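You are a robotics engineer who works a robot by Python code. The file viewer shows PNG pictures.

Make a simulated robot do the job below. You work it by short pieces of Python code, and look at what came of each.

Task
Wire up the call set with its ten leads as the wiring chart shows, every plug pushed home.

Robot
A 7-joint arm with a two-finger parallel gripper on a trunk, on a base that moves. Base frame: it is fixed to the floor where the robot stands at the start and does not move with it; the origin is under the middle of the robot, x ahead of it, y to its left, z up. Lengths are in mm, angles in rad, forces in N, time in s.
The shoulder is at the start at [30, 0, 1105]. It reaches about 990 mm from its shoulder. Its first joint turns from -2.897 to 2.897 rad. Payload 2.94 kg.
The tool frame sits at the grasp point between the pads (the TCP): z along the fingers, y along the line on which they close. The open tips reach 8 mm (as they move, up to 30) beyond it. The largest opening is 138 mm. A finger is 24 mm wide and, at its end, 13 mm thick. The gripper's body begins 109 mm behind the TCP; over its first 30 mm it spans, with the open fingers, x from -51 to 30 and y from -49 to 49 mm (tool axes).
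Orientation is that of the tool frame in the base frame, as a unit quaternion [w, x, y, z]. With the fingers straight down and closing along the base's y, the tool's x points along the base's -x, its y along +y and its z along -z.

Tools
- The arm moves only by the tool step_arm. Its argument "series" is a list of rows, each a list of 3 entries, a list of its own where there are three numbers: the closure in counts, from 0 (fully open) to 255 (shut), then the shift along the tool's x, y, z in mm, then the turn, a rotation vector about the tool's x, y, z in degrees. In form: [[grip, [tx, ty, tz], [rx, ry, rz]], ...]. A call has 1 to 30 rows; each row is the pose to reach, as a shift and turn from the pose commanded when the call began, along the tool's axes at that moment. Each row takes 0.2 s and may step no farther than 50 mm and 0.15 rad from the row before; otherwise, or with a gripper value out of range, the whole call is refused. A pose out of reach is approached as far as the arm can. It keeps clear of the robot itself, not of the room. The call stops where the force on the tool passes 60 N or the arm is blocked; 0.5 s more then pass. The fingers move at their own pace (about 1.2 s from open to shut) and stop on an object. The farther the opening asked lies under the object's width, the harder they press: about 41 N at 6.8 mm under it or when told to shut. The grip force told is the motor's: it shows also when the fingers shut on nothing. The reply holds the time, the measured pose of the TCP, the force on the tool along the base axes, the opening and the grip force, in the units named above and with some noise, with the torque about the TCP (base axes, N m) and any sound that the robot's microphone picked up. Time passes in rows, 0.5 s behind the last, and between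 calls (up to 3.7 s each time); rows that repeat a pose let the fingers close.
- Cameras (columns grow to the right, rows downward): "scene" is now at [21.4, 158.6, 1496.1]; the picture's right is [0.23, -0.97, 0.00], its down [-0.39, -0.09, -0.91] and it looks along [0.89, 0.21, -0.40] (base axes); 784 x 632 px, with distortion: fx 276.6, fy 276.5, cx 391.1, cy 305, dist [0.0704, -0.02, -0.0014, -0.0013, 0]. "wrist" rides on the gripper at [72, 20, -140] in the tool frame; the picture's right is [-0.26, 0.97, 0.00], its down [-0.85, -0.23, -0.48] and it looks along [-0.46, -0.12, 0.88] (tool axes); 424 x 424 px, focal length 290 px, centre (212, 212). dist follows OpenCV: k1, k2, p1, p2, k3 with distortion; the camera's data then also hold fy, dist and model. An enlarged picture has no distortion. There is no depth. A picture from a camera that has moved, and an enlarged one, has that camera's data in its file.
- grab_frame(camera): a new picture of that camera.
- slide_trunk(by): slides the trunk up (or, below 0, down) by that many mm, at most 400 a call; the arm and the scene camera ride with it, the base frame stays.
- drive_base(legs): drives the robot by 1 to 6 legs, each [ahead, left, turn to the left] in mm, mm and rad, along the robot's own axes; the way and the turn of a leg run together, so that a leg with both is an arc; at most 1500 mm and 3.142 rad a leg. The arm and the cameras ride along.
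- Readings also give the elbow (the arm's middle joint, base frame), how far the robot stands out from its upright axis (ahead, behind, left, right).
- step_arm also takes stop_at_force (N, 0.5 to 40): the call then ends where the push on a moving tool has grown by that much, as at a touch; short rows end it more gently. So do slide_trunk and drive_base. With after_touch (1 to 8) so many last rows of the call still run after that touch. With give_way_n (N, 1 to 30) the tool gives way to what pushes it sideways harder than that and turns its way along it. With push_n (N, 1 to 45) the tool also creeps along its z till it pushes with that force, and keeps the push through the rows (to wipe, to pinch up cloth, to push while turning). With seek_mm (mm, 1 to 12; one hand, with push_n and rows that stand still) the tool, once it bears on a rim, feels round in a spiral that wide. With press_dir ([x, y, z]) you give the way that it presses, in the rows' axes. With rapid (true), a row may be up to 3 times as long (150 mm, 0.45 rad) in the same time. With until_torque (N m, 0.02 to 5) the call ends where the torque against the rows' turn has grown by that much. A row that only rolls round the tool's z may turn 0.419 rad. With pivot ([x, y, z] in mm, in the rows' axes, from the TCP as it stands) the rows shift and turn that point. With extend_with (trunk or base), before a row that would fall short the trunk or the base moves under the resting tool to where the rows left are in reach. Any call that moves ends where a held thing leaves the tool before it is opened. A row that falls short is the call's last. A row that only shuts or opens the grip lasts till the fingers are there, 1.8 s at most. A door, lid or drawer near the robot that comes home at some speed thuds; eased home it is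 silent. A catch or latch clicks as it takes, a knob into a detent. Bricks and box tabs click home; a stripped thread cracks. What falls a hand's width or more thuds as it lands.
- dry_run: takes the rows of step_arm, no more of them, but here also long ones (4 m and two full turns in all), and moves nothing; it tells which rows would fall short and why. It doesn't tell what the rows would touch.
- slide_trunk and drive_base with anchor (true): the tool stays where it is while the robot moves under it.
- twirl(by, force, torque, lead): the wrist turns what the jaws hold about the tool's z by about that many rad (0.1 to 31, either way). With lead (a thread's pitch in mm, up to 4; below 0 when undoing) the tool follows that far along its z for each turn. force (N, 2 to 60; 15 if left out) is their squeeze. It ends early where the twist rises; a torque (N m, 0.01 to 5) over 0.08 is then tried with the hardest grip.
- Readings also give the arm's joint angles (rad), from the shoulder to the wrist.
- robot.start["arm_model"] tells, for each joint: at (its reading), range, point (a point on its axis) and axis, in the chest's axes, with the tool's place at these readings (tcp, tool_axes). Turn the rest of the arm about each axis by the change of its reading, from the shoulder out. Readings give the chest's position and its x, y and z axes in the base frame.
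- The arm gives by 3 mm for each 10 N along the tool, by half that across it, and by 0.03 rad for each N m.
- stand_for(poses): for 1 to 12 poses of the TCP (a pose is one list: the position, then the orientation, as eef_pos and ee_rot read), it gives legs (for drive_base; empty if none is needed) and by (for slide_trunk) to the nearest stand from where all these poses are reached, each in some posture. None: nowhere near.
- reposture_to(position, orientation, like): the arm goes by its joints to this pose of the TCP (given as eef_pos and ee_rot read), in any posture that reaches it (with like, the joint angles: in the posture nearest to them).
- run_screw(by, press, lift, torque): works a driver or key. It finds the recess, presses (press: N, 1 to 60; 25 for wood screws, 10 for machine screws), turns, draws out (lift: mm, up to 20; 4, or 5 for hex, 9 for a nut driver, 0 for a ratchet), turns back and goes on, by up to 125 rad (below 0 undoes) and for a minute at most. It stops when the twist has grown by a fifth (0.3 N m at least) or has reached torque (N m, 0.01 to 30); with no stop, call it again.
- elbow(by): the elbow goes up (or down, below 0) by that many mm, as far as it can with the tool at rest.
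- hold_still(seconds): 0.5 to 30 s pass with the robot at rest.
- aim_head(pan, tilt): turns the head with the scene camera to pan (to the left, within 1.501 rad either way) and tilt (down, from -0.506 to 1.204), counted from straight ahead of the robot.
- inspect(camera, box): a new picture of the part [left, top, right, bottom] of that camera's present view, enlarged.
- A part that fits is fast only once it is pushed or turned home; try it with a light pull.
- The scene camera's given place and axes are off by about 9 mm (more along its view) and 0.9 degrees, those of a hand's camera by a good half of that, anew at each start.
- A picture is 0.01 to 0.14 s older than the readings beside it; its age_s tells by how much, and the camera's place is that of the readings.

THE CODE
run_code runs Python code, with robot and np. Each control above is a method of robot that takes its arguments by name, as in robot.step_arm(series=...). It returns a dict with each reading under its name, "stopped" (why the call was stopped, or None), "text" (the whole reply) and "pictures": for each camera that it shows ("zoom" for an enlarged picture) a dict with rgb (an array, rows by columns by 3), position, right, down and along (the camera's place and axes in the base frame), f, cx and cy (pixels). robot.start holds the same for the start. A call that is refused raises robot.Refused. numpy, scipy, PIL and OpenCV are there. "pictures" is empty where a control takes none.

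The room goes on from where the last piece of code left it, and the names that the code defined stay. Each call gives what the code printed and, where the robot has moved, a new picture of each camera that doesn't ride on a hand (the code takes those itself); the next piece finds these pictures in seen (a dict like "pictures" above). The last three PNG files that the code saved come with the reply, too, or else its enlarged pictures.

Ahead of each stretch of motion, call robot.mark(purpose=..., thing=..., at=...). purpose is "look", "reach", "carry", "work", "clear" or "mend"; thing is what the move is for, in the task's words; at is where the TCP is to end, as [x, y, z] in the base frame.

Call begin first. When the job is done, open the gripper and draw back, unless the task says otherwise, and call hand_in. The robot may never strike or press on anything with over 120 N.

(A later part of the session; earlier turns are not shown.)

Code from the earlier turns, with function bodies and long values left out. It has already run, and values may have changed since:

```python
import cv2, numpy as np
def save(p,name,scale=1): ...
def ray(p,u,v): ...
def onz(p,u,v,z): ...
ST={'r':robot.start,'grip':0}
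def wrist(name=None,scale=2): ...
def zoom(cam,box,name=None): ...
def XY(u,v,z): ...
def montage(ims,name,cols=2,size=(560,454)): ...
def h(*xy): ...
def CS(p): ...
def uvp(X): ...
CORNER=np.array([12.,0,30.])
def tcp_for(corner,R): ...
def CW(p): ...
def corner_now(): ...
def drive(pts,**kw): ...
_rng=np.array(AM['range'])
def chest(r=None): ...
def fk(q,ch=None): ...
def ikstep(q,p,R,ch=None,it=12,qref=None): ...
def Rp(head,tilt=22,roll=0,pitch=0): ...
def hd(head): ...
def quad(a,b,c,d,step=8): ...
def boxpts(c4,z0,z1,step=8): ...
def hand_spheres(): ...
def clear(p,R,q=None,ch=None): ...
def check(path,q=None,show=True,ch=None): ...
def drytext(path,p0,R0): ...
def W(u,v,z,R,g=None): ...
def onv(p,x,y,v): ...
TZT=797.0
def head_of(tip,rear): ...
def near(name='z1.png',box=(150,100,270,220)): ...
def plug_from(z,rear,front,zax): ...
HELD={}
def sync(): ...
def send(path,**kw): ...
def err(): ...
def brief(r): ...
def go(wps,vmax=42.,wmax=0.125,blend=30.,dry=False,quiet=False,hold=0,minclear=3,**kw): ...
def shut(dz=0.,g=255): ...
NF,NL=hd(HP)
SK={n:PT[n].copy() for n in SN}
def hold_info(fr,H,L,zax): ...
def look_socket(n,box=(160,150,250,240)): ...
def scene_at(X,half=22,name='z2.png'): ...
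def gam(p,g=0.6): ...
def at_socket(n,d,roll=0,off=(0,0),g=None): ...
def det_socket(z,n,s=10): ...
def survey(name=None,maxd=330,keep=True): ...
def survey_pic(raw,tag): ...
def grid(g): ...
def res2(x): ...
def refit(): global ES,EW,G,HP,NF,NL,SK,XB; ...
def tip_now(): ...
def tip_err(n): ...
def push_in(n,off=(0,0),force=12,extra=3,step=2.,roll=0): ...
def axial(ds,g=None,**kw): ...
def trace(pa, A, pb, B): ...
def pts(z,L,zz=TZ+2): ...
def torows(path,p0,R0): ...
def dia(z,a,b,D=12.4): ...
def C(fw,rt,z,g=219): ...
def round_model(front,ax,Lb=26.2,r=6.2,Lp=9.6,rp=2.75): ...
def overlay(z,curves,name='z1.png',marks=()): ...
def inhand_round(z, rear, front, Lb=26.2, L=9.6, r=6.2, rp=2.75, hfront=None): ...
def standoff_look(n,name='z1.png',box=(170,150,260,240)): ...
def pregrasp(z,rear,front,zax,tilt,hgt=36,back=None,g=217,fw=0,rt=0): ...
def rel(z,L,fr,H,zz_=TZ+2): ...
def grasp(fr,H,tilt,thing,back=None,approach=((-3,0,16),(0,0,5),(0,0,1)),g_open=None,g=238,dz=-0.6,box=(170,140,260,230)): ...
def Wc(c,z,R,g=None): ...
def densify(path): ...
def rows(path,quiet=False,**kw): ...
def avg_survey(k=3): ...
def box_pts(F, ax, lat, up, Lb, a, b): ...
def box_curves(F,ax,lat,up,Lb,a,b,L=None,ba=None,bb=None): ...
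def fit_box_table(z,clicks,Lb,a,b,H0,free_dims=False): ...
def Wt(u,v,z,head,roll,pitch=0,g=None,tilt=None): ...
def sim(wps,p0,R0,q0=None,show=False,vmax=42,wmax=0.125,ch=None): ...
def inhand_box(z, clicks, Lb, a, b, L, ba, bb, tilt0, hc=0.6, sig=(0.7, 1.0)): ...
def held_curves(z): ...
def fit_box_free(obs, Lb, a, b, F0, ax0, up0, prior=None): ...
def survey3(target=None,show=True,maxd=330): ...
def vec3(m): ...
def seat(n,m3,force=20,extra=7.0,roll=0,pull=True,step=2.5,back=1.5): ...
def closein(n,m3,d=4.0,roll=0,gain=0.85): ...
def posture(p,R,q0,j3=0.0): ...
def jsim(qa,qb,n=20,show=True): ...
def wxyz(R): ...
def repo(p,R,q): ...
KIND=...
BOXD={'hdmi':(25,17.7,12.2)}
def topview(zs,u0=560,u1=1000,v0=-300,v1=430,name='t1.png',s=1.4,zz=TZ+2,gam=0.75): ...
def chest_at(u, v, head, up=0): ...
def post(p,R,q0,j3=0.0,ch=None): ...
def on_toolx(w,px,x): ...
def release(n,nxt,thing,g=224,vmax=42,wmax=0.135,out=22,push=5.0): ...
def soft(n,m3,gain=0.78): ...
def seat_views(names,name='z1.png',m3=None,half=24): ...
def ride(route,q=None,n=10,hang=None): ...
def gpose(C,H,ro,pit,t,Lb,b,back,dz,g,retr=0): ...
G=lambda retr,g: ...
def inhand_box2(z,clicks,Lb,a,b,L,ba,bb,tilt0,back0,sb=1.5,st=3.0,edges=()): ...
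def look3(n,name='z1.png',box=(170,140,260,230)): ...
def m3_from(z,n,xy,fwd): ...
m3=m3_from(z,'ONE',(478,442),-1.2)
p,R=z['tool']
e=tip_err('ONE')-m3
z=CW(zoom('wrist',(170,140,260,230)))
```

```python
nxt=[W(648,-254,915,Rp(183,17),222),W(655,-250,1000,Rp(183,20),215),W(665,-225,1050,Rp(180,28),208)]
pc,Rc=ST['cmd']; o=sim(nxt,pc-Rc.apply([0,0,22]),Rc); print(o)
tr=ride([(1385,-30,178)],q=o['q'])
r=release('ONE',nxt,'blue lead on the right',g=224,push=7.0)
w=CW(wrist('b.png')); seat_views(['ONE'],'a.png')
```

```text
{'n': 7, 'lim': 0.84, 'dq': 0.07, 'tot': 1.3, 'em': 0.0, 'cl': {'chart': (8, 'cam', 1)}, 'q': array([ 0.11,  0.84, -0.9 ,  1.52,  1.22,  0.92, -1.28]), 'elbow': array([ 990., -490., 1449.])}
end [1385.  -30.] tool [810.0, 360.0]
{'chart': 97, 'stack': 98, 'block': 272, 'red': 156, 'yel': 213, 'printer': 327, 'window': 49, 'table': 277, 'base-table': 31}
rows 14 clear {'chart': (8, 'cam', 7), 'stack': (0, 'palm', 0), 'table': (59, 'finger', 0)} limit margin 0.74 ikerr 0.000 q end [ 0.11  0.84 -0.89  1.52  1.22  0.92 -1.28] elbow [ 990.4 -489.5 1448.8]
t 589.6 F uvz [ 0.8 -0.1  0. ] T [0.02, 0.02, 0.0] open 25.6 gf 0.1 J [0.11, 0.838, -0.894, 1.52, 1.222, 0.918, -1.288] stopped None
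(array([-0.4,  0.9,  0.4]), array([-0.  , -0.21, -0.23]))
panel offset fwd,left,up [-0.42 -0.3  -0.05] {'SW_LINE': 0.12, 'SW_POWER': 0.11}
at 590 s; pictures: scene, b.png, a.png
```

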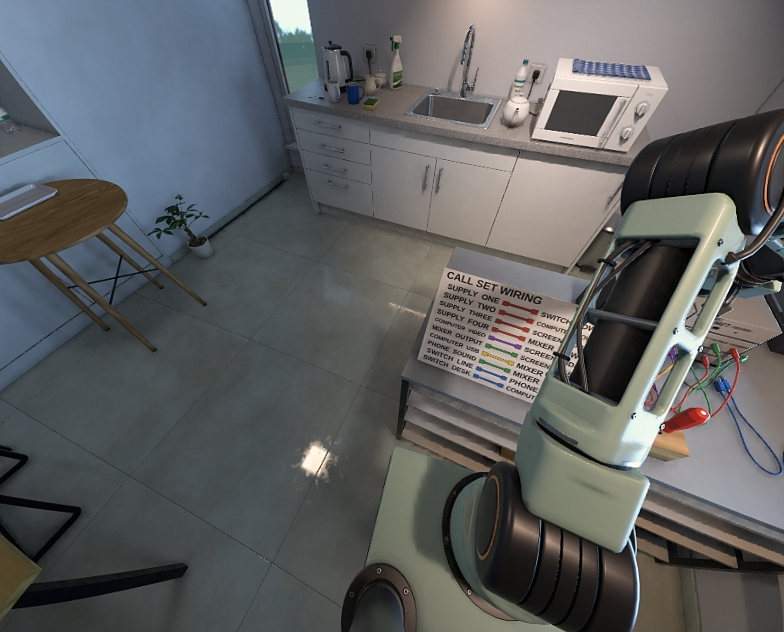

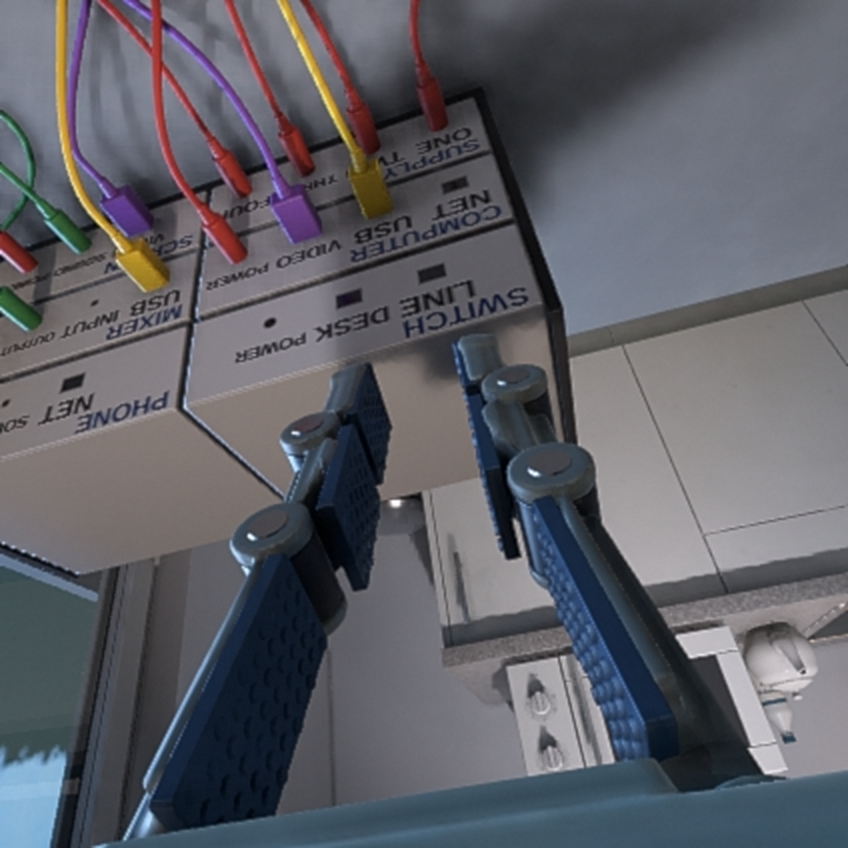

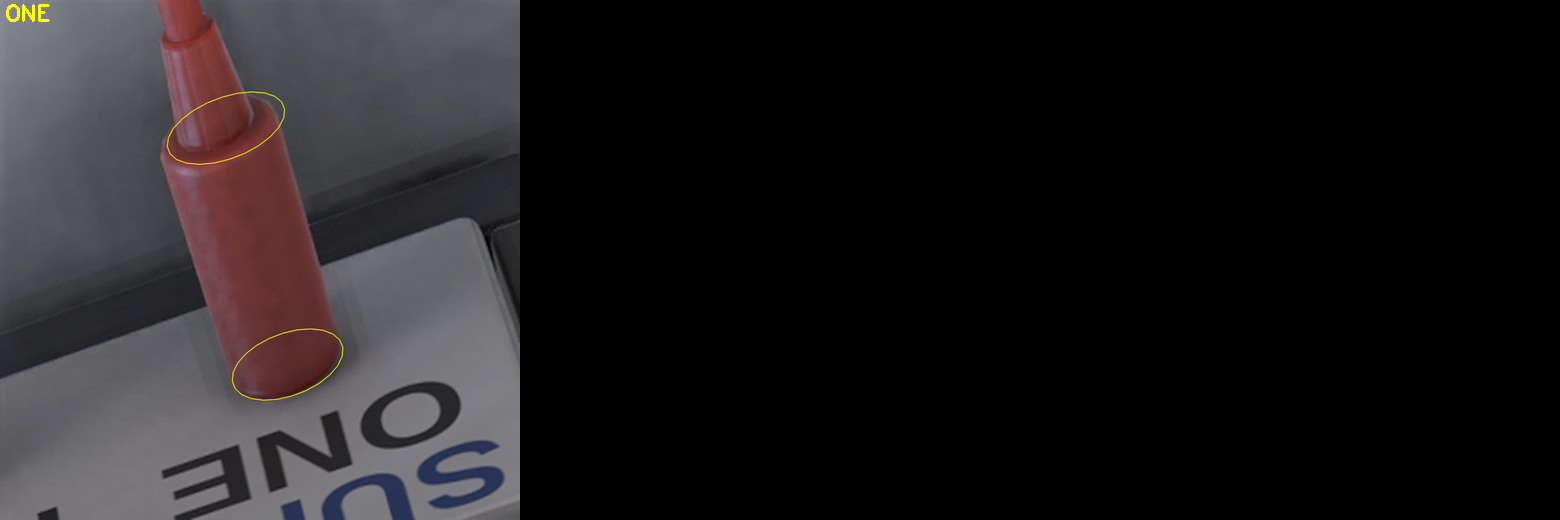

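```python
route=[(1388,-70,184)]
tr=ride(route)
robot.mark(purpose='reach',thing='blue lead on the right',at=list(XY(tr[-1][0],tr[-1][1],1080)))
r=drive(route); sync(); print(uvp(corner_now()))
w=CW(wrist('b.png'))
zs=CS(zoom('scene',[520,275,670,395])); save(zs,'a.png')
```

```text
end [1388.  -70.] tool [774.0, 255.0]
{'chart': 97, 'stack': 99, 'block': 271, 'red': 157, 'yel': 213, 'printer': 327, 'window': 149, 'table': 279, 'base-table': 31}
t 594.0 F uvz [-0.1  0.1  0.2] T [-0.01, 0.0, 0.01] open 25.2 gf 0.0 J [0.108, 0.838, -0.892, 1.522, 1.223, 0.916, -1.29] stopped None
[1389.3  -67.5 -175.7] [616.0, 283.0, 283.0, 408.0]
[ 770.9  254.7 1048.4]
at 594 s; pictures: scene, b.png, a.png
```

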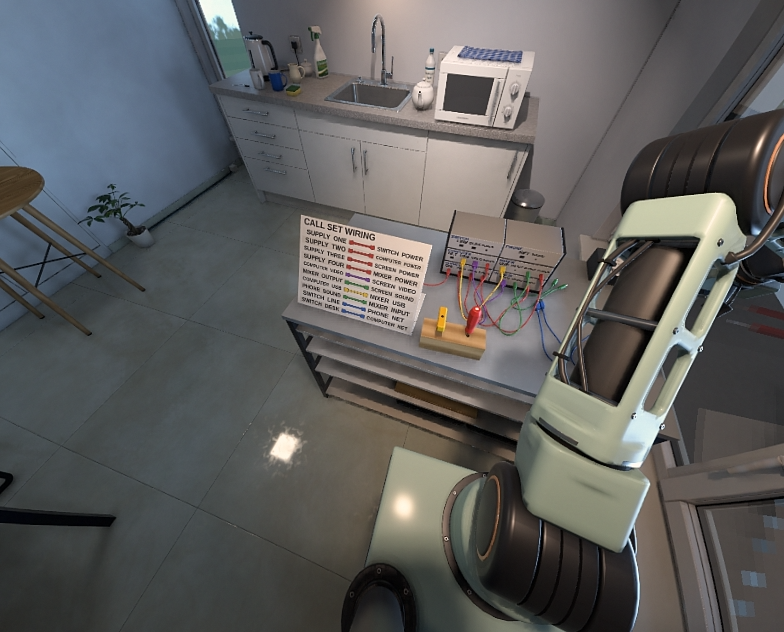

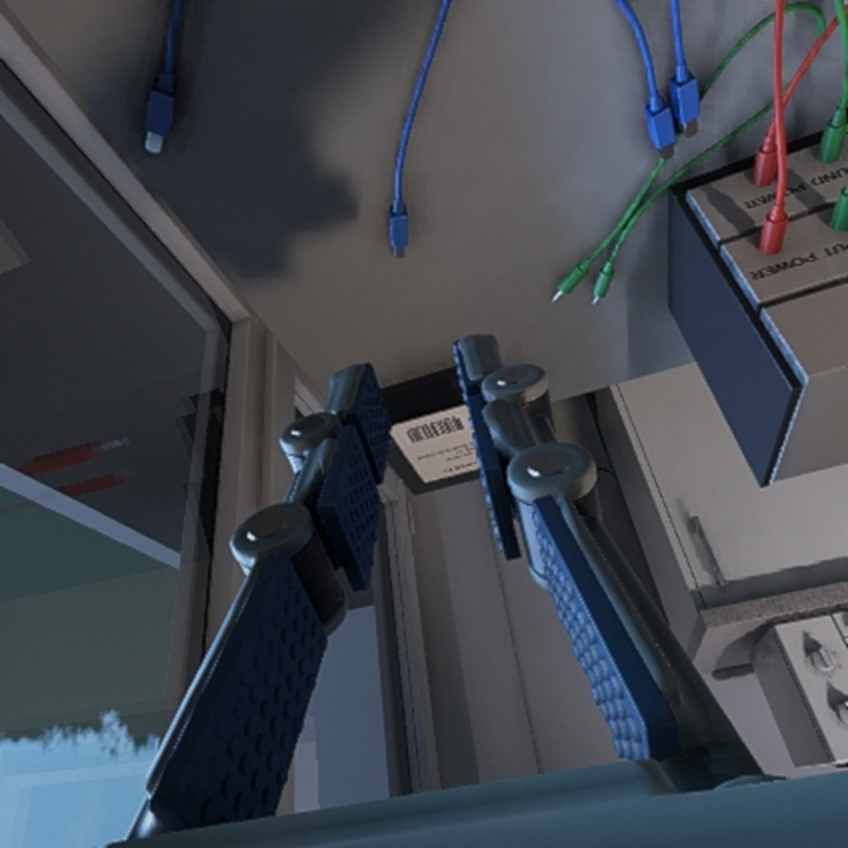

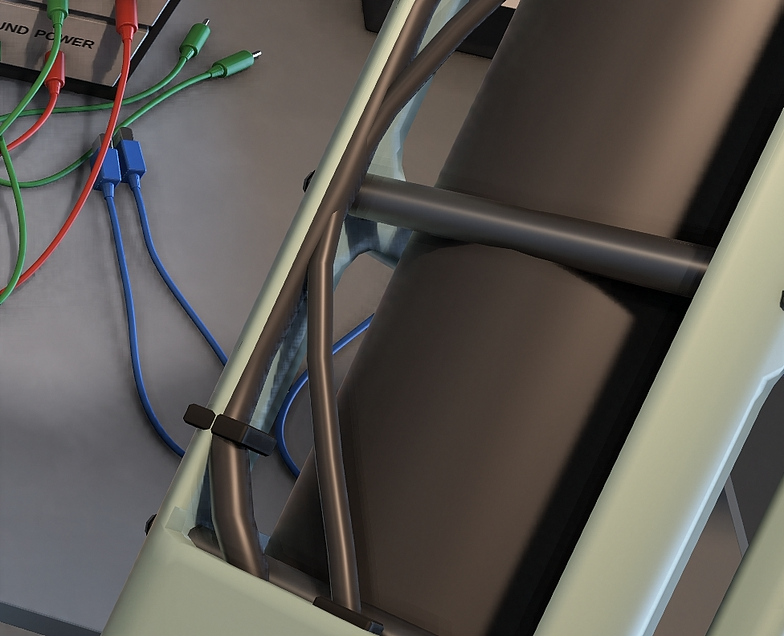

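```python
zA=CW(zoom('wrist',(178,92,222,136))); zB=CW(zoom('wrist',(55,32,105,82))); zL=CW(zoom('wrist',(308,24,368,84)))
montage([zA],'z1.png',1,(848,848)); montage([zB],'a.png',1,(848,848)); montage([zL],'b.png',1,(848,848))
```

```text
at 594 s; pictures: z1.png, a.png, b.png
```

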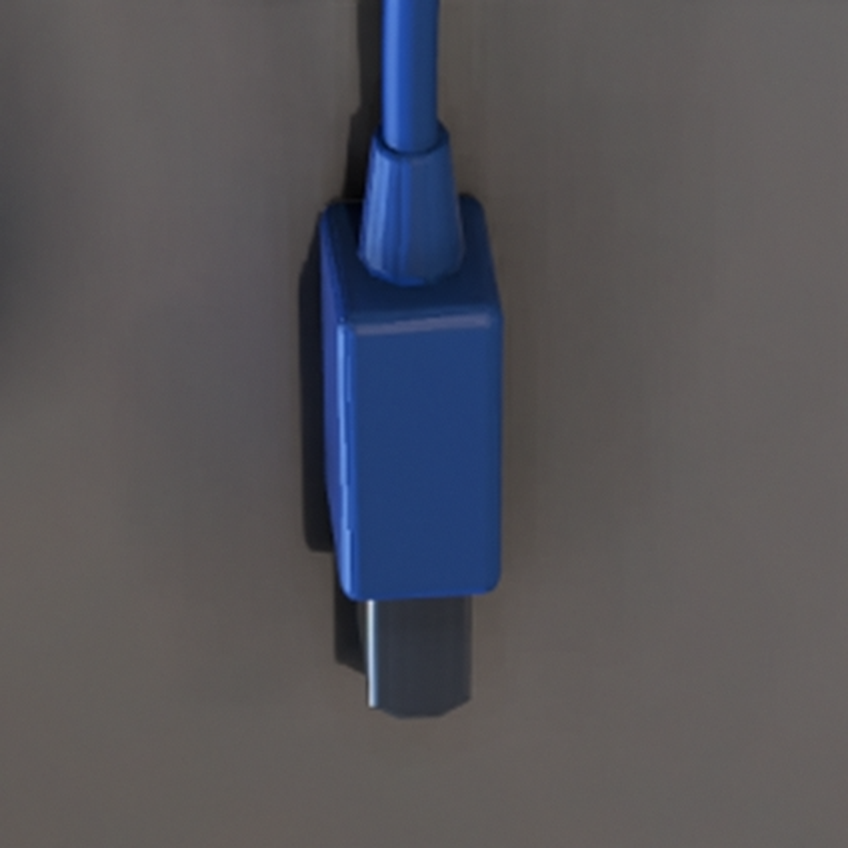

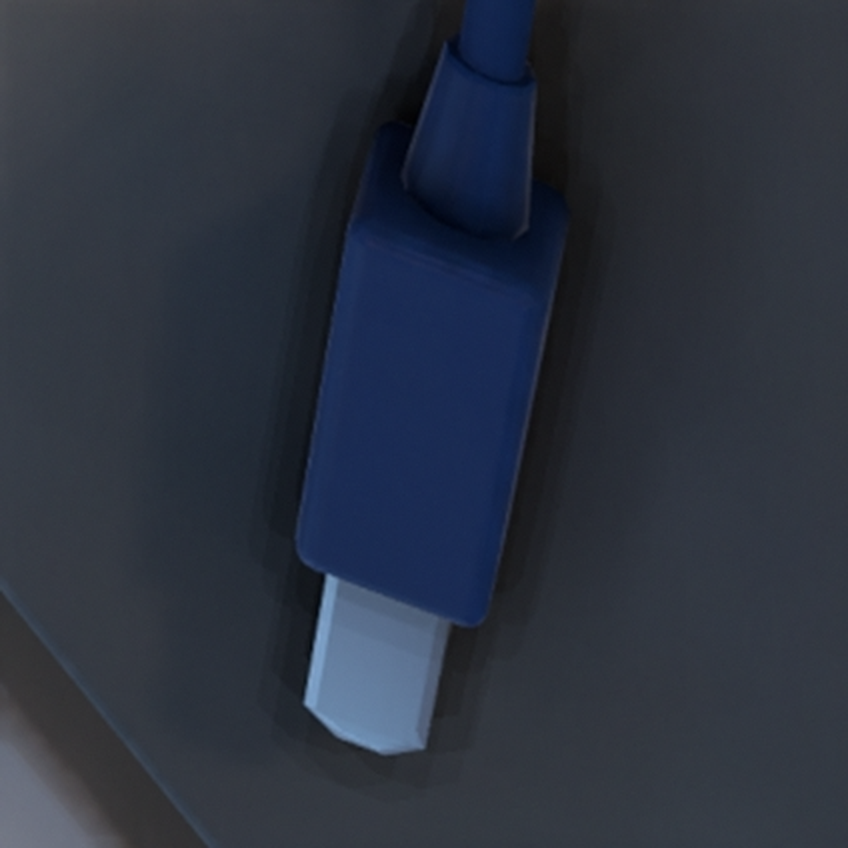

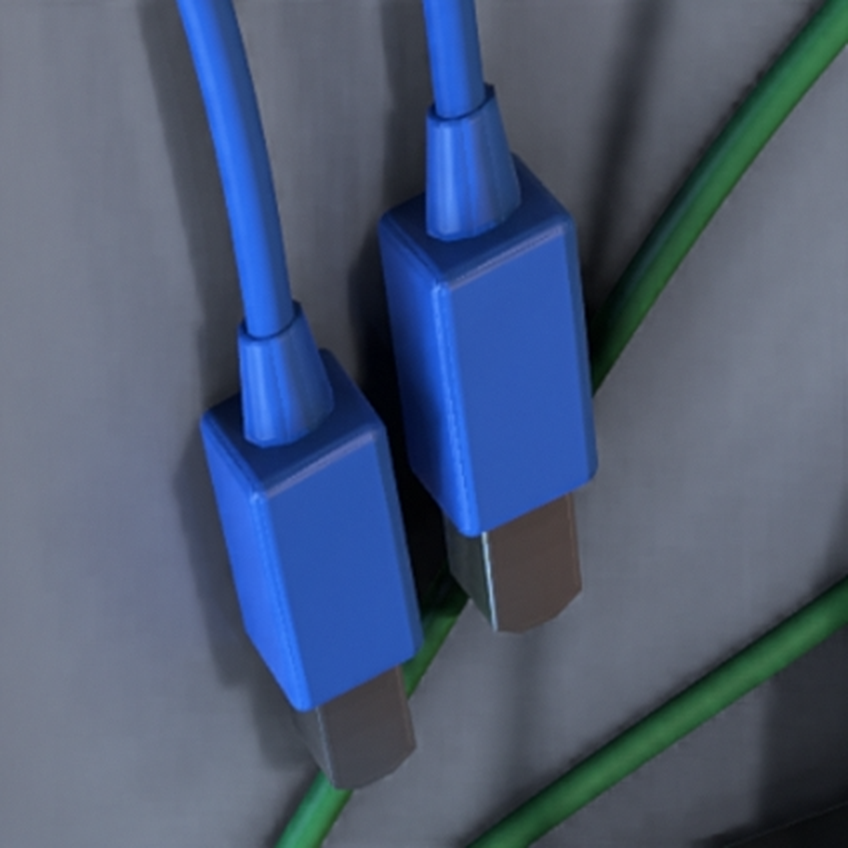

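```python
cA={'rtr':(338,325),'rtl':(503,315),'ftr':(343,603),'ftl':(501,592),'rbr':(320,203),'rbl':(481,193)}
cB={'rtr':(345,228),'rtl':(551,296),'ftr':(292,565),'ftl':(485,633),'rbr':(383,116),'rbl':(574,196)}
cR={'rtr':(255,497),'rtl':(386,428),'ftr':(298,715),'ftl':(422,655),'rbr':(198,418),'rbl':(328,346),'fbr':(243,635)}
cL={'rtr':(438,288),'rtl':(574,213),'ftr':(466,540),'ftl':(598,480),'rbr':(378,217),'fbr':(412,472)}
fA,HA,mA=fit_box_table(zA,cA,25,12.5,16,165,True); fB,HB_,mB=fit_box_table(zB,cB,25,12.5,16,130,True)
fR,HR,mR=fit_box_table(zL,cR,25,12.5,16,180,True); fL,HL,mL=fit_box_table(zL,cL,25,12.5,16,180,True)
# blade of A
print([ (lambda X:(round(float((X-fA)@mA[1]),1),round(float((X-fA)@mA[2]),1)))(onz(zA,*h(*xy),fA[2]+6.2)) for xy in [(368,708),(472,700),(415,718),(368,605),(472,598)]])
```

```text
front [625.1 282.6 805.4] head 161.5 dz -0.0 dims [25.1 12.3 14.9] rms 0.6
front [757.8 391.7 805.3] head 134.6 dz -0.0 dims [25.3 12.4 14.7] rms 3.0
front [634.1  87.  805.4] head 191.2 dz -0.0 dims [24.9 12.  14.7] rms 1.2
front [645.2  71.2 804.6] head 189.8 dz 0.0 dims [26.6 12.1 13.2] rms 2.0
[(11.4, -4.3), (11.2, 4.0), (12.7, -0.6), (1.4, -4.2), (1.3, 4.0)]
at 594 s; pictures: none, as the robot has not moved
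```

```python
BOXD['rj']=(25,14.8,12.2); print(KIND)
def fake_held(t,back=20.5,dz=1.0,dims=(25,12.2,14.8,12.7,8.2,12.0)):
    tr_=np.radians(t); ax=np.array([-np.cos(tr_),0,np.sin(tr_)]); up=np.array([-np.sin(tr_),0,-np.cos(tr_)])
    HELD.clear(); HELD.update(tip=CORNER+ax*(back+dims[3])+up*(dims[2]/2-dz),tilt=t,ax=ax,up=up,L=dims[3],kind='box',dims=dims)
qr=np.array([0.15,1.525,-0.271,1.299,2.419,1.52,-1.154])
for t in (40,43,46,48,50):
    fake_held(t); out=[]
    for d in (25,9,-12.7):
        p,R,g=at_socket('CO_NET',d,90); q,e_=post(p,R,qr,-0.3); out.append({k:v for k,v in clear(p,R,q).items() if v[0]<45})
    print(t,out,q.round(2),round(e_,3))
# paths of the neighbouring cables, for the record
zs=CS(zoom('scene',[430,235,550,345])); save(zs,'a.png')
```

```text
{'SW_LINE': 'rj', 'SW_DESK': 'rj', 'SW_POWER': 'round', 'PH_NET': 'rj', 'PH_SOUND': 'round', 'CO_NET': 'rj', 'CO_USB': 'usb', 'CO_VIDEO': 'hdmi', 'CO_POWER': 'round', 'MI_USB': 'usb', 'MI_INPUT': 'round', 'MI_OUTPUT': 'round', 'MI_POWER': 'round', 'ONE': 'round', 'TWO': 'round', 'THREE': 'round', 'FOUR': 'round', 'SC_VIDEO': 'hdmi', 'SC_SOUND': 'round', 'SC_POWER': 'round'}
40 [{'block': (16, 'j6'), 'red': (21, 'cam'), 'yel': (33, 'cam'), 'table': (40, 'j6')}, {'stack': (42, 'finger'), 'block': (21, 'j6'), 'red': (37, 'cam'), 'yel': (41, 'cam'), 'table': (39, 'j6')}, {'stack': (21, 'finger'), 'block': (32, 'j6'), 'red': (40, 'fore'), 'table': (38, 'j6')}] [ 0.    1.6  -0.3   1.08  2.35  1.47 -1.03] 0.0
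43 [{'block': (6, 'j6'), 'red': (17, 'cam'), 'yel': (22, 'cam'), 'table': (41, 'j6')}, {'stack': (44, 'finger'), 'block': (8, 'j6'), 'red': (31, 'fore'), 'yel': (31, 'cam'), 'table': (40, 'j6')}, {'stack': (23, 'finger'), 'block': (18, 'j6'), 'red': (32, 'fore'), 'table': (39, 'j6')}] [-0.02  1.58 -0.3   1.15  2.41  1.47 -1.08] 0.0
46 [{'block': (-2, 'j6'), 'red': (15, 'cam'), 'yel': (12, 'cam'), 'table': (41, 'j6')}, {'block': (-3, 'j6'), 'red': (21, 'fore'), 'yel': (21, 'cam'), 'table': (41, 'j6')}, {'stack': (25, 'finger'), 'block': (4, 'j6'), 'red': (22, 'fore'), 'yel': (38, 'cam'), 'table': (40, 'j6')}] [-0.05  1.56 -0.3   1.22  2.48  1.47 -1.11] 0.0
48 [{'block': (-8, 'j6'), 'red': (14, 'fore'), 'yel': (6, 'cam'), 'table': (42, 'j6')}, {'block': (-8, 'j6'), 'red': (14, 'fore'), 'yel': (15, 'cam'), 'table': (41, 'j6')}, {'stack': (26, 'finger'), 'block': (-4, 'j6'), 'red': (15, 'fore'), 'yel': (32, 'cam'), 'table': (40, 'j6')}] [-0.07  1.55 -0.3   1.26  2.53  1.47 -1.13] 0.0
50 [{'block': (-12, 'j6'), 'red': (7, 'fore'), 'yel': (-1, 'cam'), 'table': (42, 'j6')}, {'block': (-12, 'j6'), 'red': (7, 'fore'), 'yel': (9, 'cam'), 'table': (41, 'j6')}, {'stack': (27, 'finger'), 'block': (-11, 'j6'), 'red': (8, 'fore'), 'yel': (27, 'cam'), 'table': (41, 'j6')}] [-0.09  1.54 -0.3   1.29  2.58  1.47 -1.15] 0.0
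at 594 s; pictures: a.png
```

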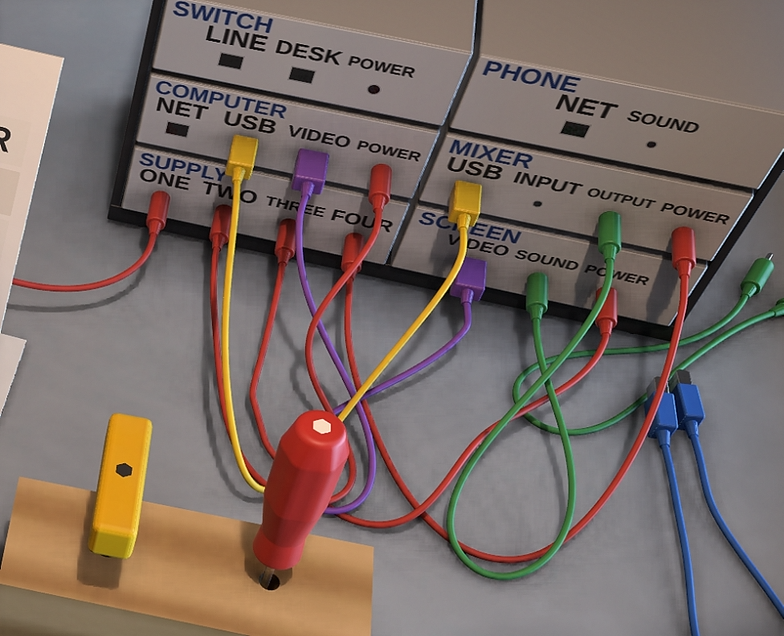

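```python
tb=35; fake_held(tb,back=22.5)
f_,l_=hd(HA); R=Rp(HA,tb); c=fA-f_*22.5; c[2]=TZT+30; pre=(tcp_for(c-f_*3,R),R,208); c0=c.copy(); c0[2]=TZT+0.5; fin=(tcp_for(c0,R),R,208)
app=[W(700,268,930,Rp(168,32),208),pre]
liftA=[Wt(620,286,870,162,0),Wt(690,280,1080,168,5,0),Wt(770,240,1320,178,20,0),Wt(820,110,1335,198,60,0),Wt(845,13,1320,212,90,0)]
layA=[Wt(843,12,1250,212,90),Wt(740,-80,1090,208,90),Wt(660,-160,985,190,90),at_socket('SW_DESK',26,90,off=(0,5)),at_socket('SW_DESK',9,90),at_socket('SW_DESK',-12.7,90)]
print(sim(app+[fin]+liftA+layA,*ST['cmd'],show=4))
```

```text
0 [ 0.12  0.87 -0.87  1.52  1.27  0.88 -1.3 ] elbow [1068.  -29. 1440.] wrist [ 895.  244. 1301.]
4 [ 0.19  1.2  -0.72  1.28  1.52  0.63 -1.23] elbow [1016.   -6. 1332.] wrist [ 831.  232. 1150.]
8 [ 0.2   1.3  -0.7   1.17  1.55  0.55 -1.15] elbow [1008.   -2. 1298.] wrist [ 810.  225. 1116.]
12 [ 0.17  0.96 -0.8   1.41  1.41  0.79 -1.19] elbow [1053.  -13. 1414.] wrist [ 868.  250. 1272.]
16 [ 0.21  0.71 -0.9   1.38  1.2   1.15 -1.08] elbow [1112.   -8. 1484.] wrist [ 925.  285. 1425.]
20 [ 0.38  0.61 -0.88  1.12  1.17  1.59 -0.91] elbow [1151.   24. 1508.] wrist [ 971.  324. 1549.]
24 [ 0.56  0.72 -0.7   1.02  1.33  1.98 -0.8 ] elbow [1140.   70. 1480.] wrist [ 956.  369. 1499.]
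28 [ 0.82  0.76 -0.05  1.09  1.17  2.01 -0.61] elbow [1157.  118. 1463.] wrist [ 914.  363. 1401.]
32 [ 0.92  0.92  0.27  1.23  1.05  1.99 -0.6 ] elbow [1145.  155. 1416.] wrist [ 879.  326. 1262.]
36 [ 0.77  1.17  0.27  1.15  1.07  1.77 -0.72] elbow [1086.  145. 1335.] wrist [ 821.  258. 1133.]
40 [ 0.65  1.36  0.33  1.19  1.25  1.41 -0.91] elbow [1050.  118. 1270.] wrist [ 809.  155. 1016.]
44 [ 0.53  1.53  0.42  1.05  1.46  1.15 -1.01] elbow [1026.   77. 1210.] wrist [782.  66. 957.]
{'n': 45, 'lim': 0.0, 'dq': 0.18, 'tot': 13.3, 'em': 0.055, 'cl': {'red': (57, 'cam', 42), 'window': (23, 'j6', 25)}, 'q': array([ 0.53,  1.53,  0.42,  1.05,  1.46,  1.15, -1.01]), 'elbow': array([1026.,   77., 1210.])}
at 594 s; pictures: none, as the robot has not moved
```

```python
print(_rng.round(2).tolist())
for tb,hh in ((42,208),(45,210),(42,203)):
    fake_held(tb,back=21.5)
    R=Rp(HA,tb); c=fA-f_*21.5; c[2]=TZT+30; pre=(tcp_for(c-f_*3,R),R,208); c0=c.copy(); c0[2]=TZT+0.5; fin=(tcp_for(c0,R),R,208)
    app=[W(700,268,930,Rp(168,36),208),pre]
    liftA=[Wt(620,286,870,162,0),Wt(690,280,1080,166,3,-3),Wt(765,240,1320,172,12,-6),Wt(815,100,1330,190,55,-3),Wt(842,15,1310,hh,90,0)]
    layA=[Wt(840,14,1245,hh,90),Wt(740,-80,1090,hh-4,90),Wt(660,-160,985,190,90),at_socket('SW_DESK',26,90,off=(0,5)),at_socket('SW_DESK',9,90),at_socket('SW_DESK',-12.7,90)]
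    print(tb,hh,sim(app+[fin]+liftA+layA,*ST['cmd'],show=4 if hh==208 else False))
```

```text
[[-2.86, 2.86], [-1.47, 2.06], [-2.57, 2.57], [0.03, 2.57], [-2.86, 2.86], [-2.01, 2.01], [-3.0, 3.0]]
0 [ 0.12  0.87 -0.86  1.53  1.28  0.86 -1.32] elbow [1069.  -28. 1441.] wrist [ 898.  244. 1299.]
4 [ 0.22  1.16 -0.62  1.38  1.76  0.54 -1.52] elbow [1021.    1. 1342.] wrist [ 851.  225. 1131.]
8 [ 0.23  1.22 -0.58  1.32  1.91  0.46 -1.61] elbow [1015.    6. 1320.] wrist [ 839.  216. 1101.]
12 [ 0.18  0.87 -0.71  1.53  1.5   0.65 -1.34] elbow [1069.  -14. 1438.] wrist [ 887.  234. 1268.]
16 [ 0.12  0.61 -0.9   1.5   1.15  0.96 -1.06] elbow [1134.  -32. 1508.] wrist [ 935.  248. 1432.]
20 [ 0.19  0.48 -0.94  1.3   1.04  1.36 -0.85] elbow [1177.  -20. 1536.] wrist [ 978.  269. 1560.]
24 [ 0.37  0.5  -0.79  1.36  1.25  1.72 -0.84] elbow [1176.   11. 1529.] wrist [ 997.  313. 1506.]
28 [ 0.49  0.63 -0.6   1.41  1.4   2.01 -0.76] elbow [1149.   44. 1500.] wrist [ 972.  333. 1406.]
32 [ 0.75  0.78 -0.1   1.46  1.29  2.   -0.75] elbow [1142.  108. 1457.] wrist [ 935.  320. 1268.]
36 [ 0.63  1.02 -0.05  1.44  1.37  1.78 -0.91] elbow [1081.  104. 1385.] wrist [ 879.  249. 1136.]
40 [ 0.5   1.24  0.05  1.4   1.62  1.5  -1.08] elbow [1035.   74. 1309.] wrist [ 849.  140. 1018.]
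44 [ 0.38  1.42  0.15  1.24  1.87  1.26 -1.16] elbow [1010.   35. 1247.] wrist [811.  46. 957.]
42 208 {'n': 45, 'lim': 0.0, 'dq': 0.17, 'tot': 14.5, 'em': 0.036, 'cl': {'red': (35, 'cam', 42)}, 'q': array([ 0.38,  1.42,  0.15,  1.24,  1.87,  1.26, -1.16]), 'elbow': array([1010.,   35., 1247.])}
45 210 {'n': 45, 'lim': 0.0, 'dq': 0.23, 'tot': 15.3, 'em': 0.035, 'cl': {'red': (25, 'cam', 42)}, 'q': array([ 0.37,  1.39,  0.15,  1.31,  1.95,  1.25, -1.23]), 'elbow': array([1010.,   31., 1255.])}
42 203 {'n': 45, 'lim': 0.0, 'dq': 0.15, 'tot': 14.2, 'em': 0.028, 'cl': {'red': (35, 'cam', 42)}, 'q': array([ 0.31,  1.41,  0.05,  1.24,  1.96,  1.32, -1.14]), 'elbow': array([1005.,   15., 1249.])}
at 594 s; pictures: none, as the robot has not moved
```

```python
for tb,hh in ((40,190),(42,192),(42,186)):
    fake_held(tb,back=21.5)
    R=Rp(HA,tb); c=fA-f_*21.5; c[2]=TZT+30; pre=(tcp_for(c-f_*3,R),R,208); c0=c.copy(); c0[2]=TZT+0.5; fin=(tcp_for(c0,R),R,208)
    app=[W(700,268,930,Rp(168,36),208),pre]
    liftA=[Wt(620,286,870,162,0),Wt(690,280,1080,166,3,-3),Wt(765,240,1310,172,12,-6),Wt(810,120,1315,182,55,-3),Wt(830,30,1290,hh,90,0)]
    layA=[Wt(826,28,1245,hh,90),Wt(725,-10,1130,hh+4,90),Wt(665,-130,1010,190,90),at_socket('SW_DESK',26,90,off=(0,5)),at_socket('SW_DESK',9,90),at_socket('SW_DESK',-12.7,90)]
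    print(tb,hh,sim(app+[fin]+liftA+layA,*ST['cmd'],show=4 if hh==192 else False))
```

```text
40 190 {'n': 44, 'lim': 0.0, 'dq': 0.12, 'tot': 13.3, 'em': 0.008, 'cl': {'red': (41, 'cam', 41)}, 'q': array([ 0.2 ,  1.43, -0.15,  1.19,  2.09,  1.44, -1.04]), 'elbow': array([ 998.,  -19., 1240.])}
0 [ 0.12  0.87 -0.86  1.53  1.28  0.86 -1.32] elbow [1069.  -28. 1441.] wrist [ 897.  244. 1299.]
4 [ 0.22  1.16 -0.62  1.38  1.76  0.54 -1.52] elbow [1021.    1. 1342.] wrist [ 851.  225. 1131.]
8 [ 0.23  1.22 -0.58  1.32  1.91  0.46 -1.61] elbow [1015.    6. 1321.] wrist [ 839.  216. 1101.]
12 [ 0.18  0.87 -0.71  1.53  1.49  0.65 -1.34] elbow [1069.  -14. 1438.] wrist [ 887.  234. 1268.]
16 [ 0.12  0.6  -0.9   1.5   1.15  0.96 -1.06] elbow [1135.  -31. 1509.] wrist [ 937.  248. 1433.]
20 [ 0.19  0.47 -0.93  1.35  1.06  1.35 -0.86] elbow [1179.  -20. 1537.] wrist [ 983.  271. 1546.]
24 [ 0.34  0.47 -0.8   1.49  1.29  1.64 -0.84] elbow [1185.    5. 1535.] wrist [1016.  309. 1481.]
28 [ 0.45  0.58 -0.65  1.65  1.49  1.9  -0.81] elbow [1160.   31. 1512.] wrist [1014.  314. 1364.]
32 [ 0.49  0.81 -0.47  1.69  1.6   1.98 -0.9 ] elbow [1104.   59. 1451.] wrist [ 975.  291. 1220.]
36 [ 0.41  1.12 -0.35  1.42  1.75  1.83 -0.92] elbow [1040.   55. 1351.] wrist [ 874.  236. 1100.]
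40 [ 0.25  1.3  -0.21  1.42  1.99  1.59 -1.1 ] elbow [1008.    1. 1290.] wrist [850. 101. 992.]
42 192 {'n': 44, 'lim': 0.0, 'dq': 0.15, 'tot': 13.9, 'em': 0.005, 'cl': {'red': (35, 'cam', 41)}, 'q': array([ 0.19,  1.42, -0.14,  1.24,  2.12,  1.43, -1.08]), 'elbow': array([ 998.,  -21., 1247.])}
42 186 {'n': 44, 'lim': 0.06, 'dq': 0.14, 'tot': 13.8, 'em': 0.0, 'cl': {'red': (35, 'cam', 41)}, 'q': array([ 0.18,  1.42, -0.17,  1.24,  2.14,  1.44, -1.07]), 'elbow': array([ 998.,  -26., 1246.])}
at 594 s; pictures: none, as the robot has not moved
```

```python
robot.mark(purpose='reach',thing='plug of the first blue lead',at=list(fin[0]))
r=go(app,hold=1); print(err())
zA=near('z1.png',(165,105,255,195))
```

```text
rows 9 clear {'table': (51, 'finger', 7)} limit margin 0.74 ikerr 0.000 q end [ 0.24  1.32 -0.57  1.24  1.99  0.44 -1.64] elbow [1008.3    9.6 1284.9]
t 596.0 F uvz [-0.6  0.1  0.8] T [0.01, -0.02, 0.01] open 25.2 gf 0.1 J [0.237, 1.318, -0.571, 1.236, 1.958, 0.435, -1.606] stopped None
(array([-2. , -0.3,  2.7]), array([-0.1 ,  0.17, -0.08]))
at 596 s; pictures: scene, z1.png
```

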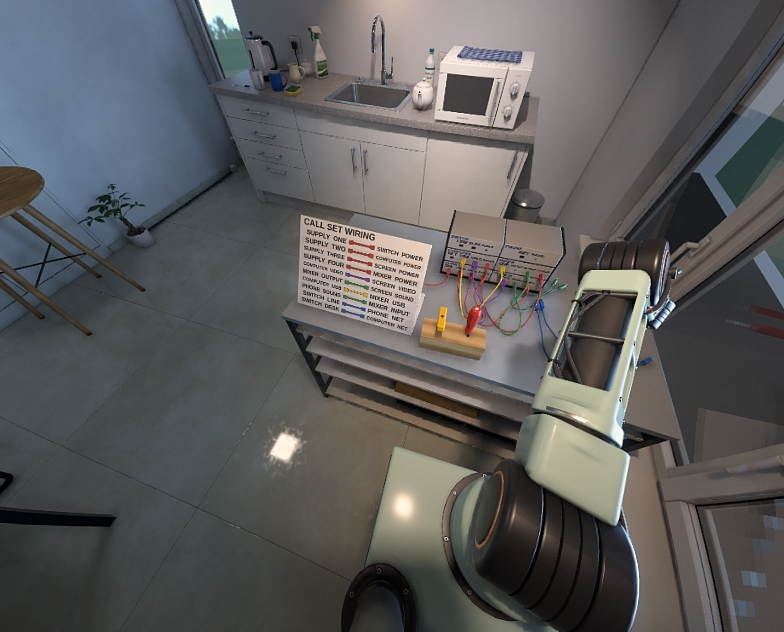

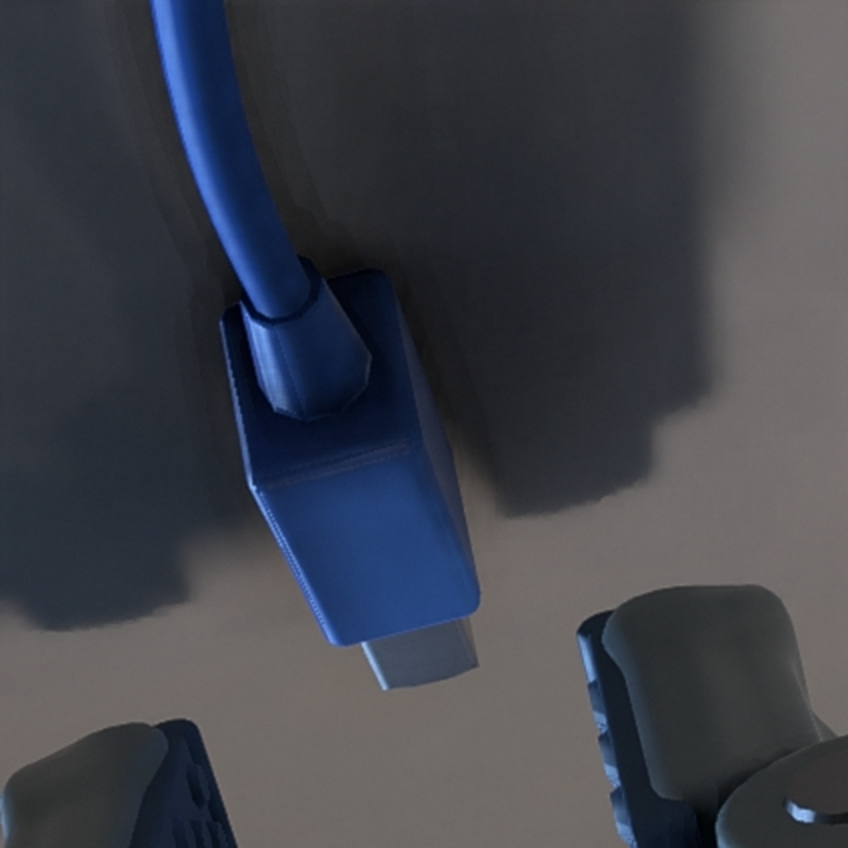

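```python
cA={'rtr':(247,488),'rtl':(421,440),'ftr':(331,648),'ftl':(483,608),'rbr':(218,312),'rbl':(386,266)}
fA,HA,mA=fit_box_table(zA,cA,25,12.2,14.8,161.5,True)
print([ (lambda X:(round(float((X-fA)@mA[1]),1),round(float((X-fA)@mA[2]),1)))(onz(zA,*h(*xy),fA[2]+6.0)) for xy in [(384,690),(479,666),(432,683)]])
zw=grasp(fA,HA,42,'plug of the first blue lead',back=21.5,approach=((-2,0,15),(0,0,5),(0,0,1)),g=255,dz=0.8)
```

```text
front [621.6 283.6 805.2] head 161.6 dz -0.0 dims [25.1 12.3 14.5] rms 0.8
[(11.4, -4.1), (11.4, 3.9), (12.3, -0.2)]
t 598.6 F uvz [-0.  -0.1  2.4] T [0.01, 0.03, -0.02] open 12.2 gf 40.5 J [0.26, 1.401, -0.56, 1.155, 2.011, 0.422, -1.637] stopped None
   >> mean force: [0.31, 0.04, 3.18]
corner [642.8 277.1 798. ] want [642.  276.8 797.8] (array([-0.8, -0. ,  2.4]), array([ 0.05, -0.15, -0.03]))
at 599 s; pictures: scene, z1.png
```

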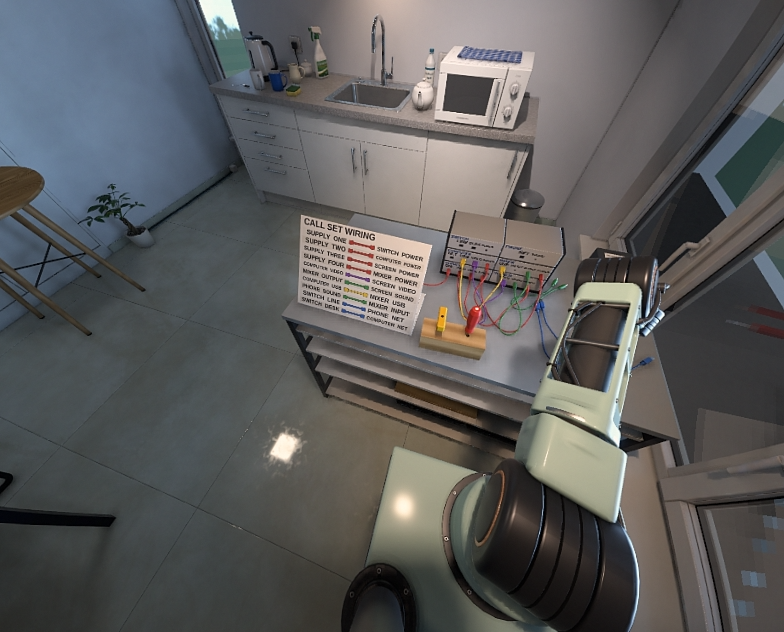

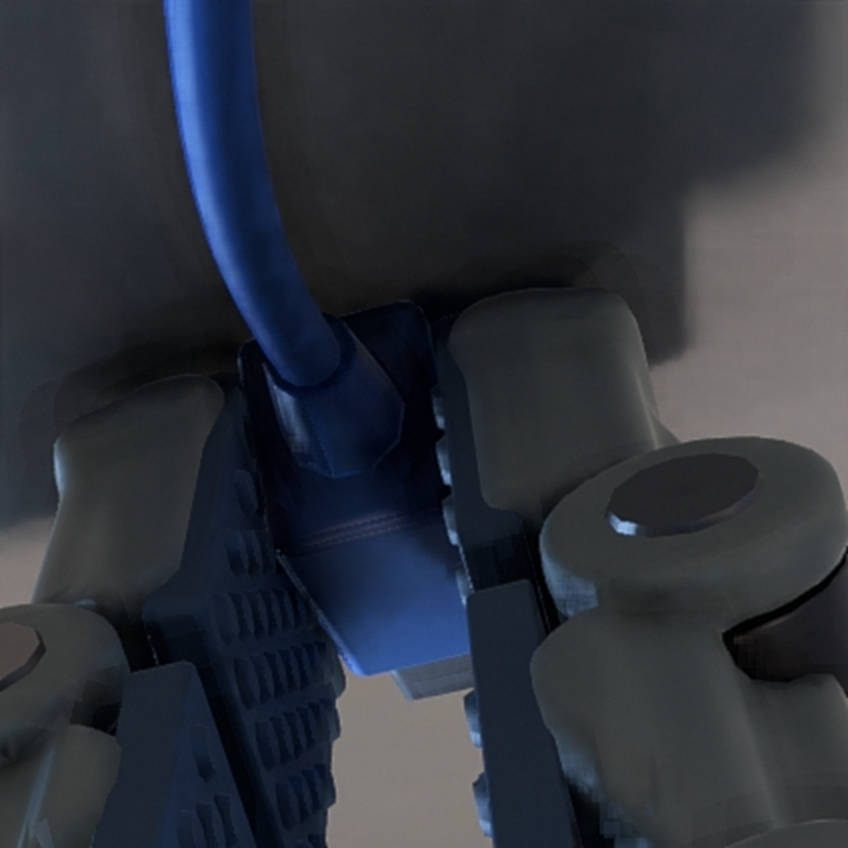

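```python
inhand_box2(zw,{'rtr':(275,553),'rbr':(236,344),'rbl':(419,297),'ftr':(354,678)},25,12.2,14.6,12.4,8.1,12.0,42,22,st=1.0,edges=[('rtr','rtl',(410,518)),('ftr','ftl',(466,651))])
overlay(zw,held_curves(zw),'z1.png')
sync(); t0=uvp(tip_now()); print(t0)
liftA=[Wt(t0[0]+4,t0[1],870,162,0),Wt(690,280,1080,166,3,-3),Wt(765,240,1310,172,12,-6),Wt(808,125,1318,181,55,-6),Wt(825,35,1300,187,90,-6)]
layA=[Wt(822,32,1250,187,90,-6),Wt(725,-10,1130,192,90,-4),Wt(665,-130,1010,189,90),at_socket('SW_DESK',26,90,off=(0,5)),at_socket('SW_DESK',9,90),at_socket('SW_DESK',-12.4,90)]
print(sim(liftA+layA,*ST['cmd'],show=4))
```

```text
front in tool [-8.8   0.19 37.74] tilt 42.0 corner behind front 20.6, above bottom -0.9 res [-0.6 -0.7  0.3  0.8  0.2  1.  -0.1 -0.2  0.3  0.2 -0.9 -0.   0.6]
[611.5 287.6 806.2]
0 [ 0.25  1.35 -0.57  1.2   1.98  0.43 -1.62] elbow [1009.   14. 1274.] wrist [ 828.  216. 1051.]
4 [ 0.2   0.99 -0.66  1.47  1.64  0.58 -1.43] elbow [1047.   -6. 1400.] wrist [ 867.  229. 1210.]
8 [ 0.13  0.7  -0.84  1.54  1.27  0.83 -1.16] elbow [1110.  -28. 1485.] wrist [ 918.  244. 1372.]
12 [ 0.12  0.5  -0.97  1.37  1.03  1.2  -0.91] elbow [1169.  -30. 1531.] wrist [ 965.  256. 1529.]
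16 [ 0.28  0.48 -0.87  1.39  1.19  1.54 -0.8 ] elbow [1181.   -4. 1534.] wrist [ 998.  296. 1519.]
20 [ 0.38  0.5  -0.74  1.57  1.4   1.77 -0.73] elbow [1178.   14. 1528.] wrist [1017.  312. 1434.]
24 [ 0.42  0.6  -0.6   1.8   1.58  1.93 -0.71] elbow [1152.   28. 1507.] wrist [1020.  285. 1306.]
28 [ 0.4   0.95 -0.46  1.58  1.72  1.87 -0.85] elbow [1068.   47. 1409.] wrist [ 922.  262. 1171.]
32 [ 0.29  1.19 -0.32  1.48  1.91  1.71 -1.01] elbow [1021.   17. 1327.] wrist [ 866.  162. 1047.]
36 [ 0.17  1.39 -0.18  1.31  2.15  1.47 -1.11] elbow [1000.  -28. 1255.] wrist [827.  45. 958.]
{'n': 38, 'lim': 0.08, 'dq': 0.1, 'tot': 11.0, 'em': 0.0, 'cl': {'red': (34, 'cam', 35)}, 'q': array([ 0.17,  1.42, -0.17,  1.23,  2.15,  1.44, -1.07]), 'elbow': array([ 999.,  -28., 1245.])}
at 599 s; pictures: z1.png
```

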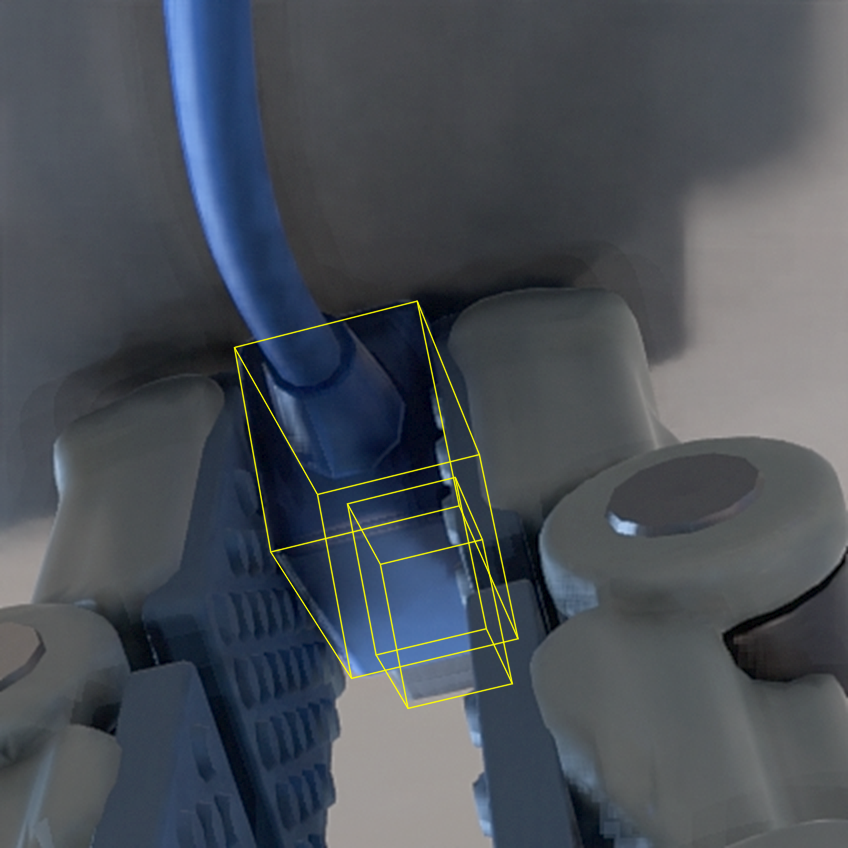

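```python
inhand_box2(zw,{'rtr':(275,553),'rbr':(236,344),'rbl':(419,297),'ftr':(354,678)},25,12.2,14.6,12.4,8.1,12.0,42,22.4,sb=0.45,st=0.7,edges=[('rtr','rtl',(410,518)),('ftr','ftl',(466,651))])
liftA=[Wt(t0[0]+4,t0[1],870,162,0),Wt(690,280,1080,166,3,-3),Wt(765,240,1310,172,12,-6),Wt(808,125,1320,181,55,-6),Wt(825,35,1305,187,90,-6)]
robot.mark(purpose='carry',thing='first blue lead to SWITCH DESK',at=list(liftA[-1][0]))
r=go(liftA,vmax=40,hold=0); print(err())
zs=CS(zoom('scene',[440,200,640,380])); save(zs,'a.png'); w=CW(wrist('b.png'))
```

```text
front in tool [-9.48  0.01 39.09] tilt 41.8 corner behind front 22.1, above bottom -0.2 res [-0.4 -1.   0.7  1.2  0.1  1.6 -0.  -0.4  0.6  0.4 -0.7 -0.3  0. ]
rows 26 clear {'table': (42, 'finger', 0)} limit margin 0.08 ikerr 0.000 q end [ 0.41  0.56 -0.62  1.79  1.58  1.93 -0.66] elbow [1161.7   23.3 1515.1]
t 604.4 F uvz [-0.1 -0.5 -0.8] T [0.02, 0.04, 0.04] open 12.2 gf 41.3 J [0.581, 0.52, -0.393, 1.775, 1.497, 1.833, -0.646] stopped None
(array([-2.8,  1.6, -2.3]), array([0.37, 0.07, 0.44]))
at 605 s; pictures: scene, a.png, b.png
```

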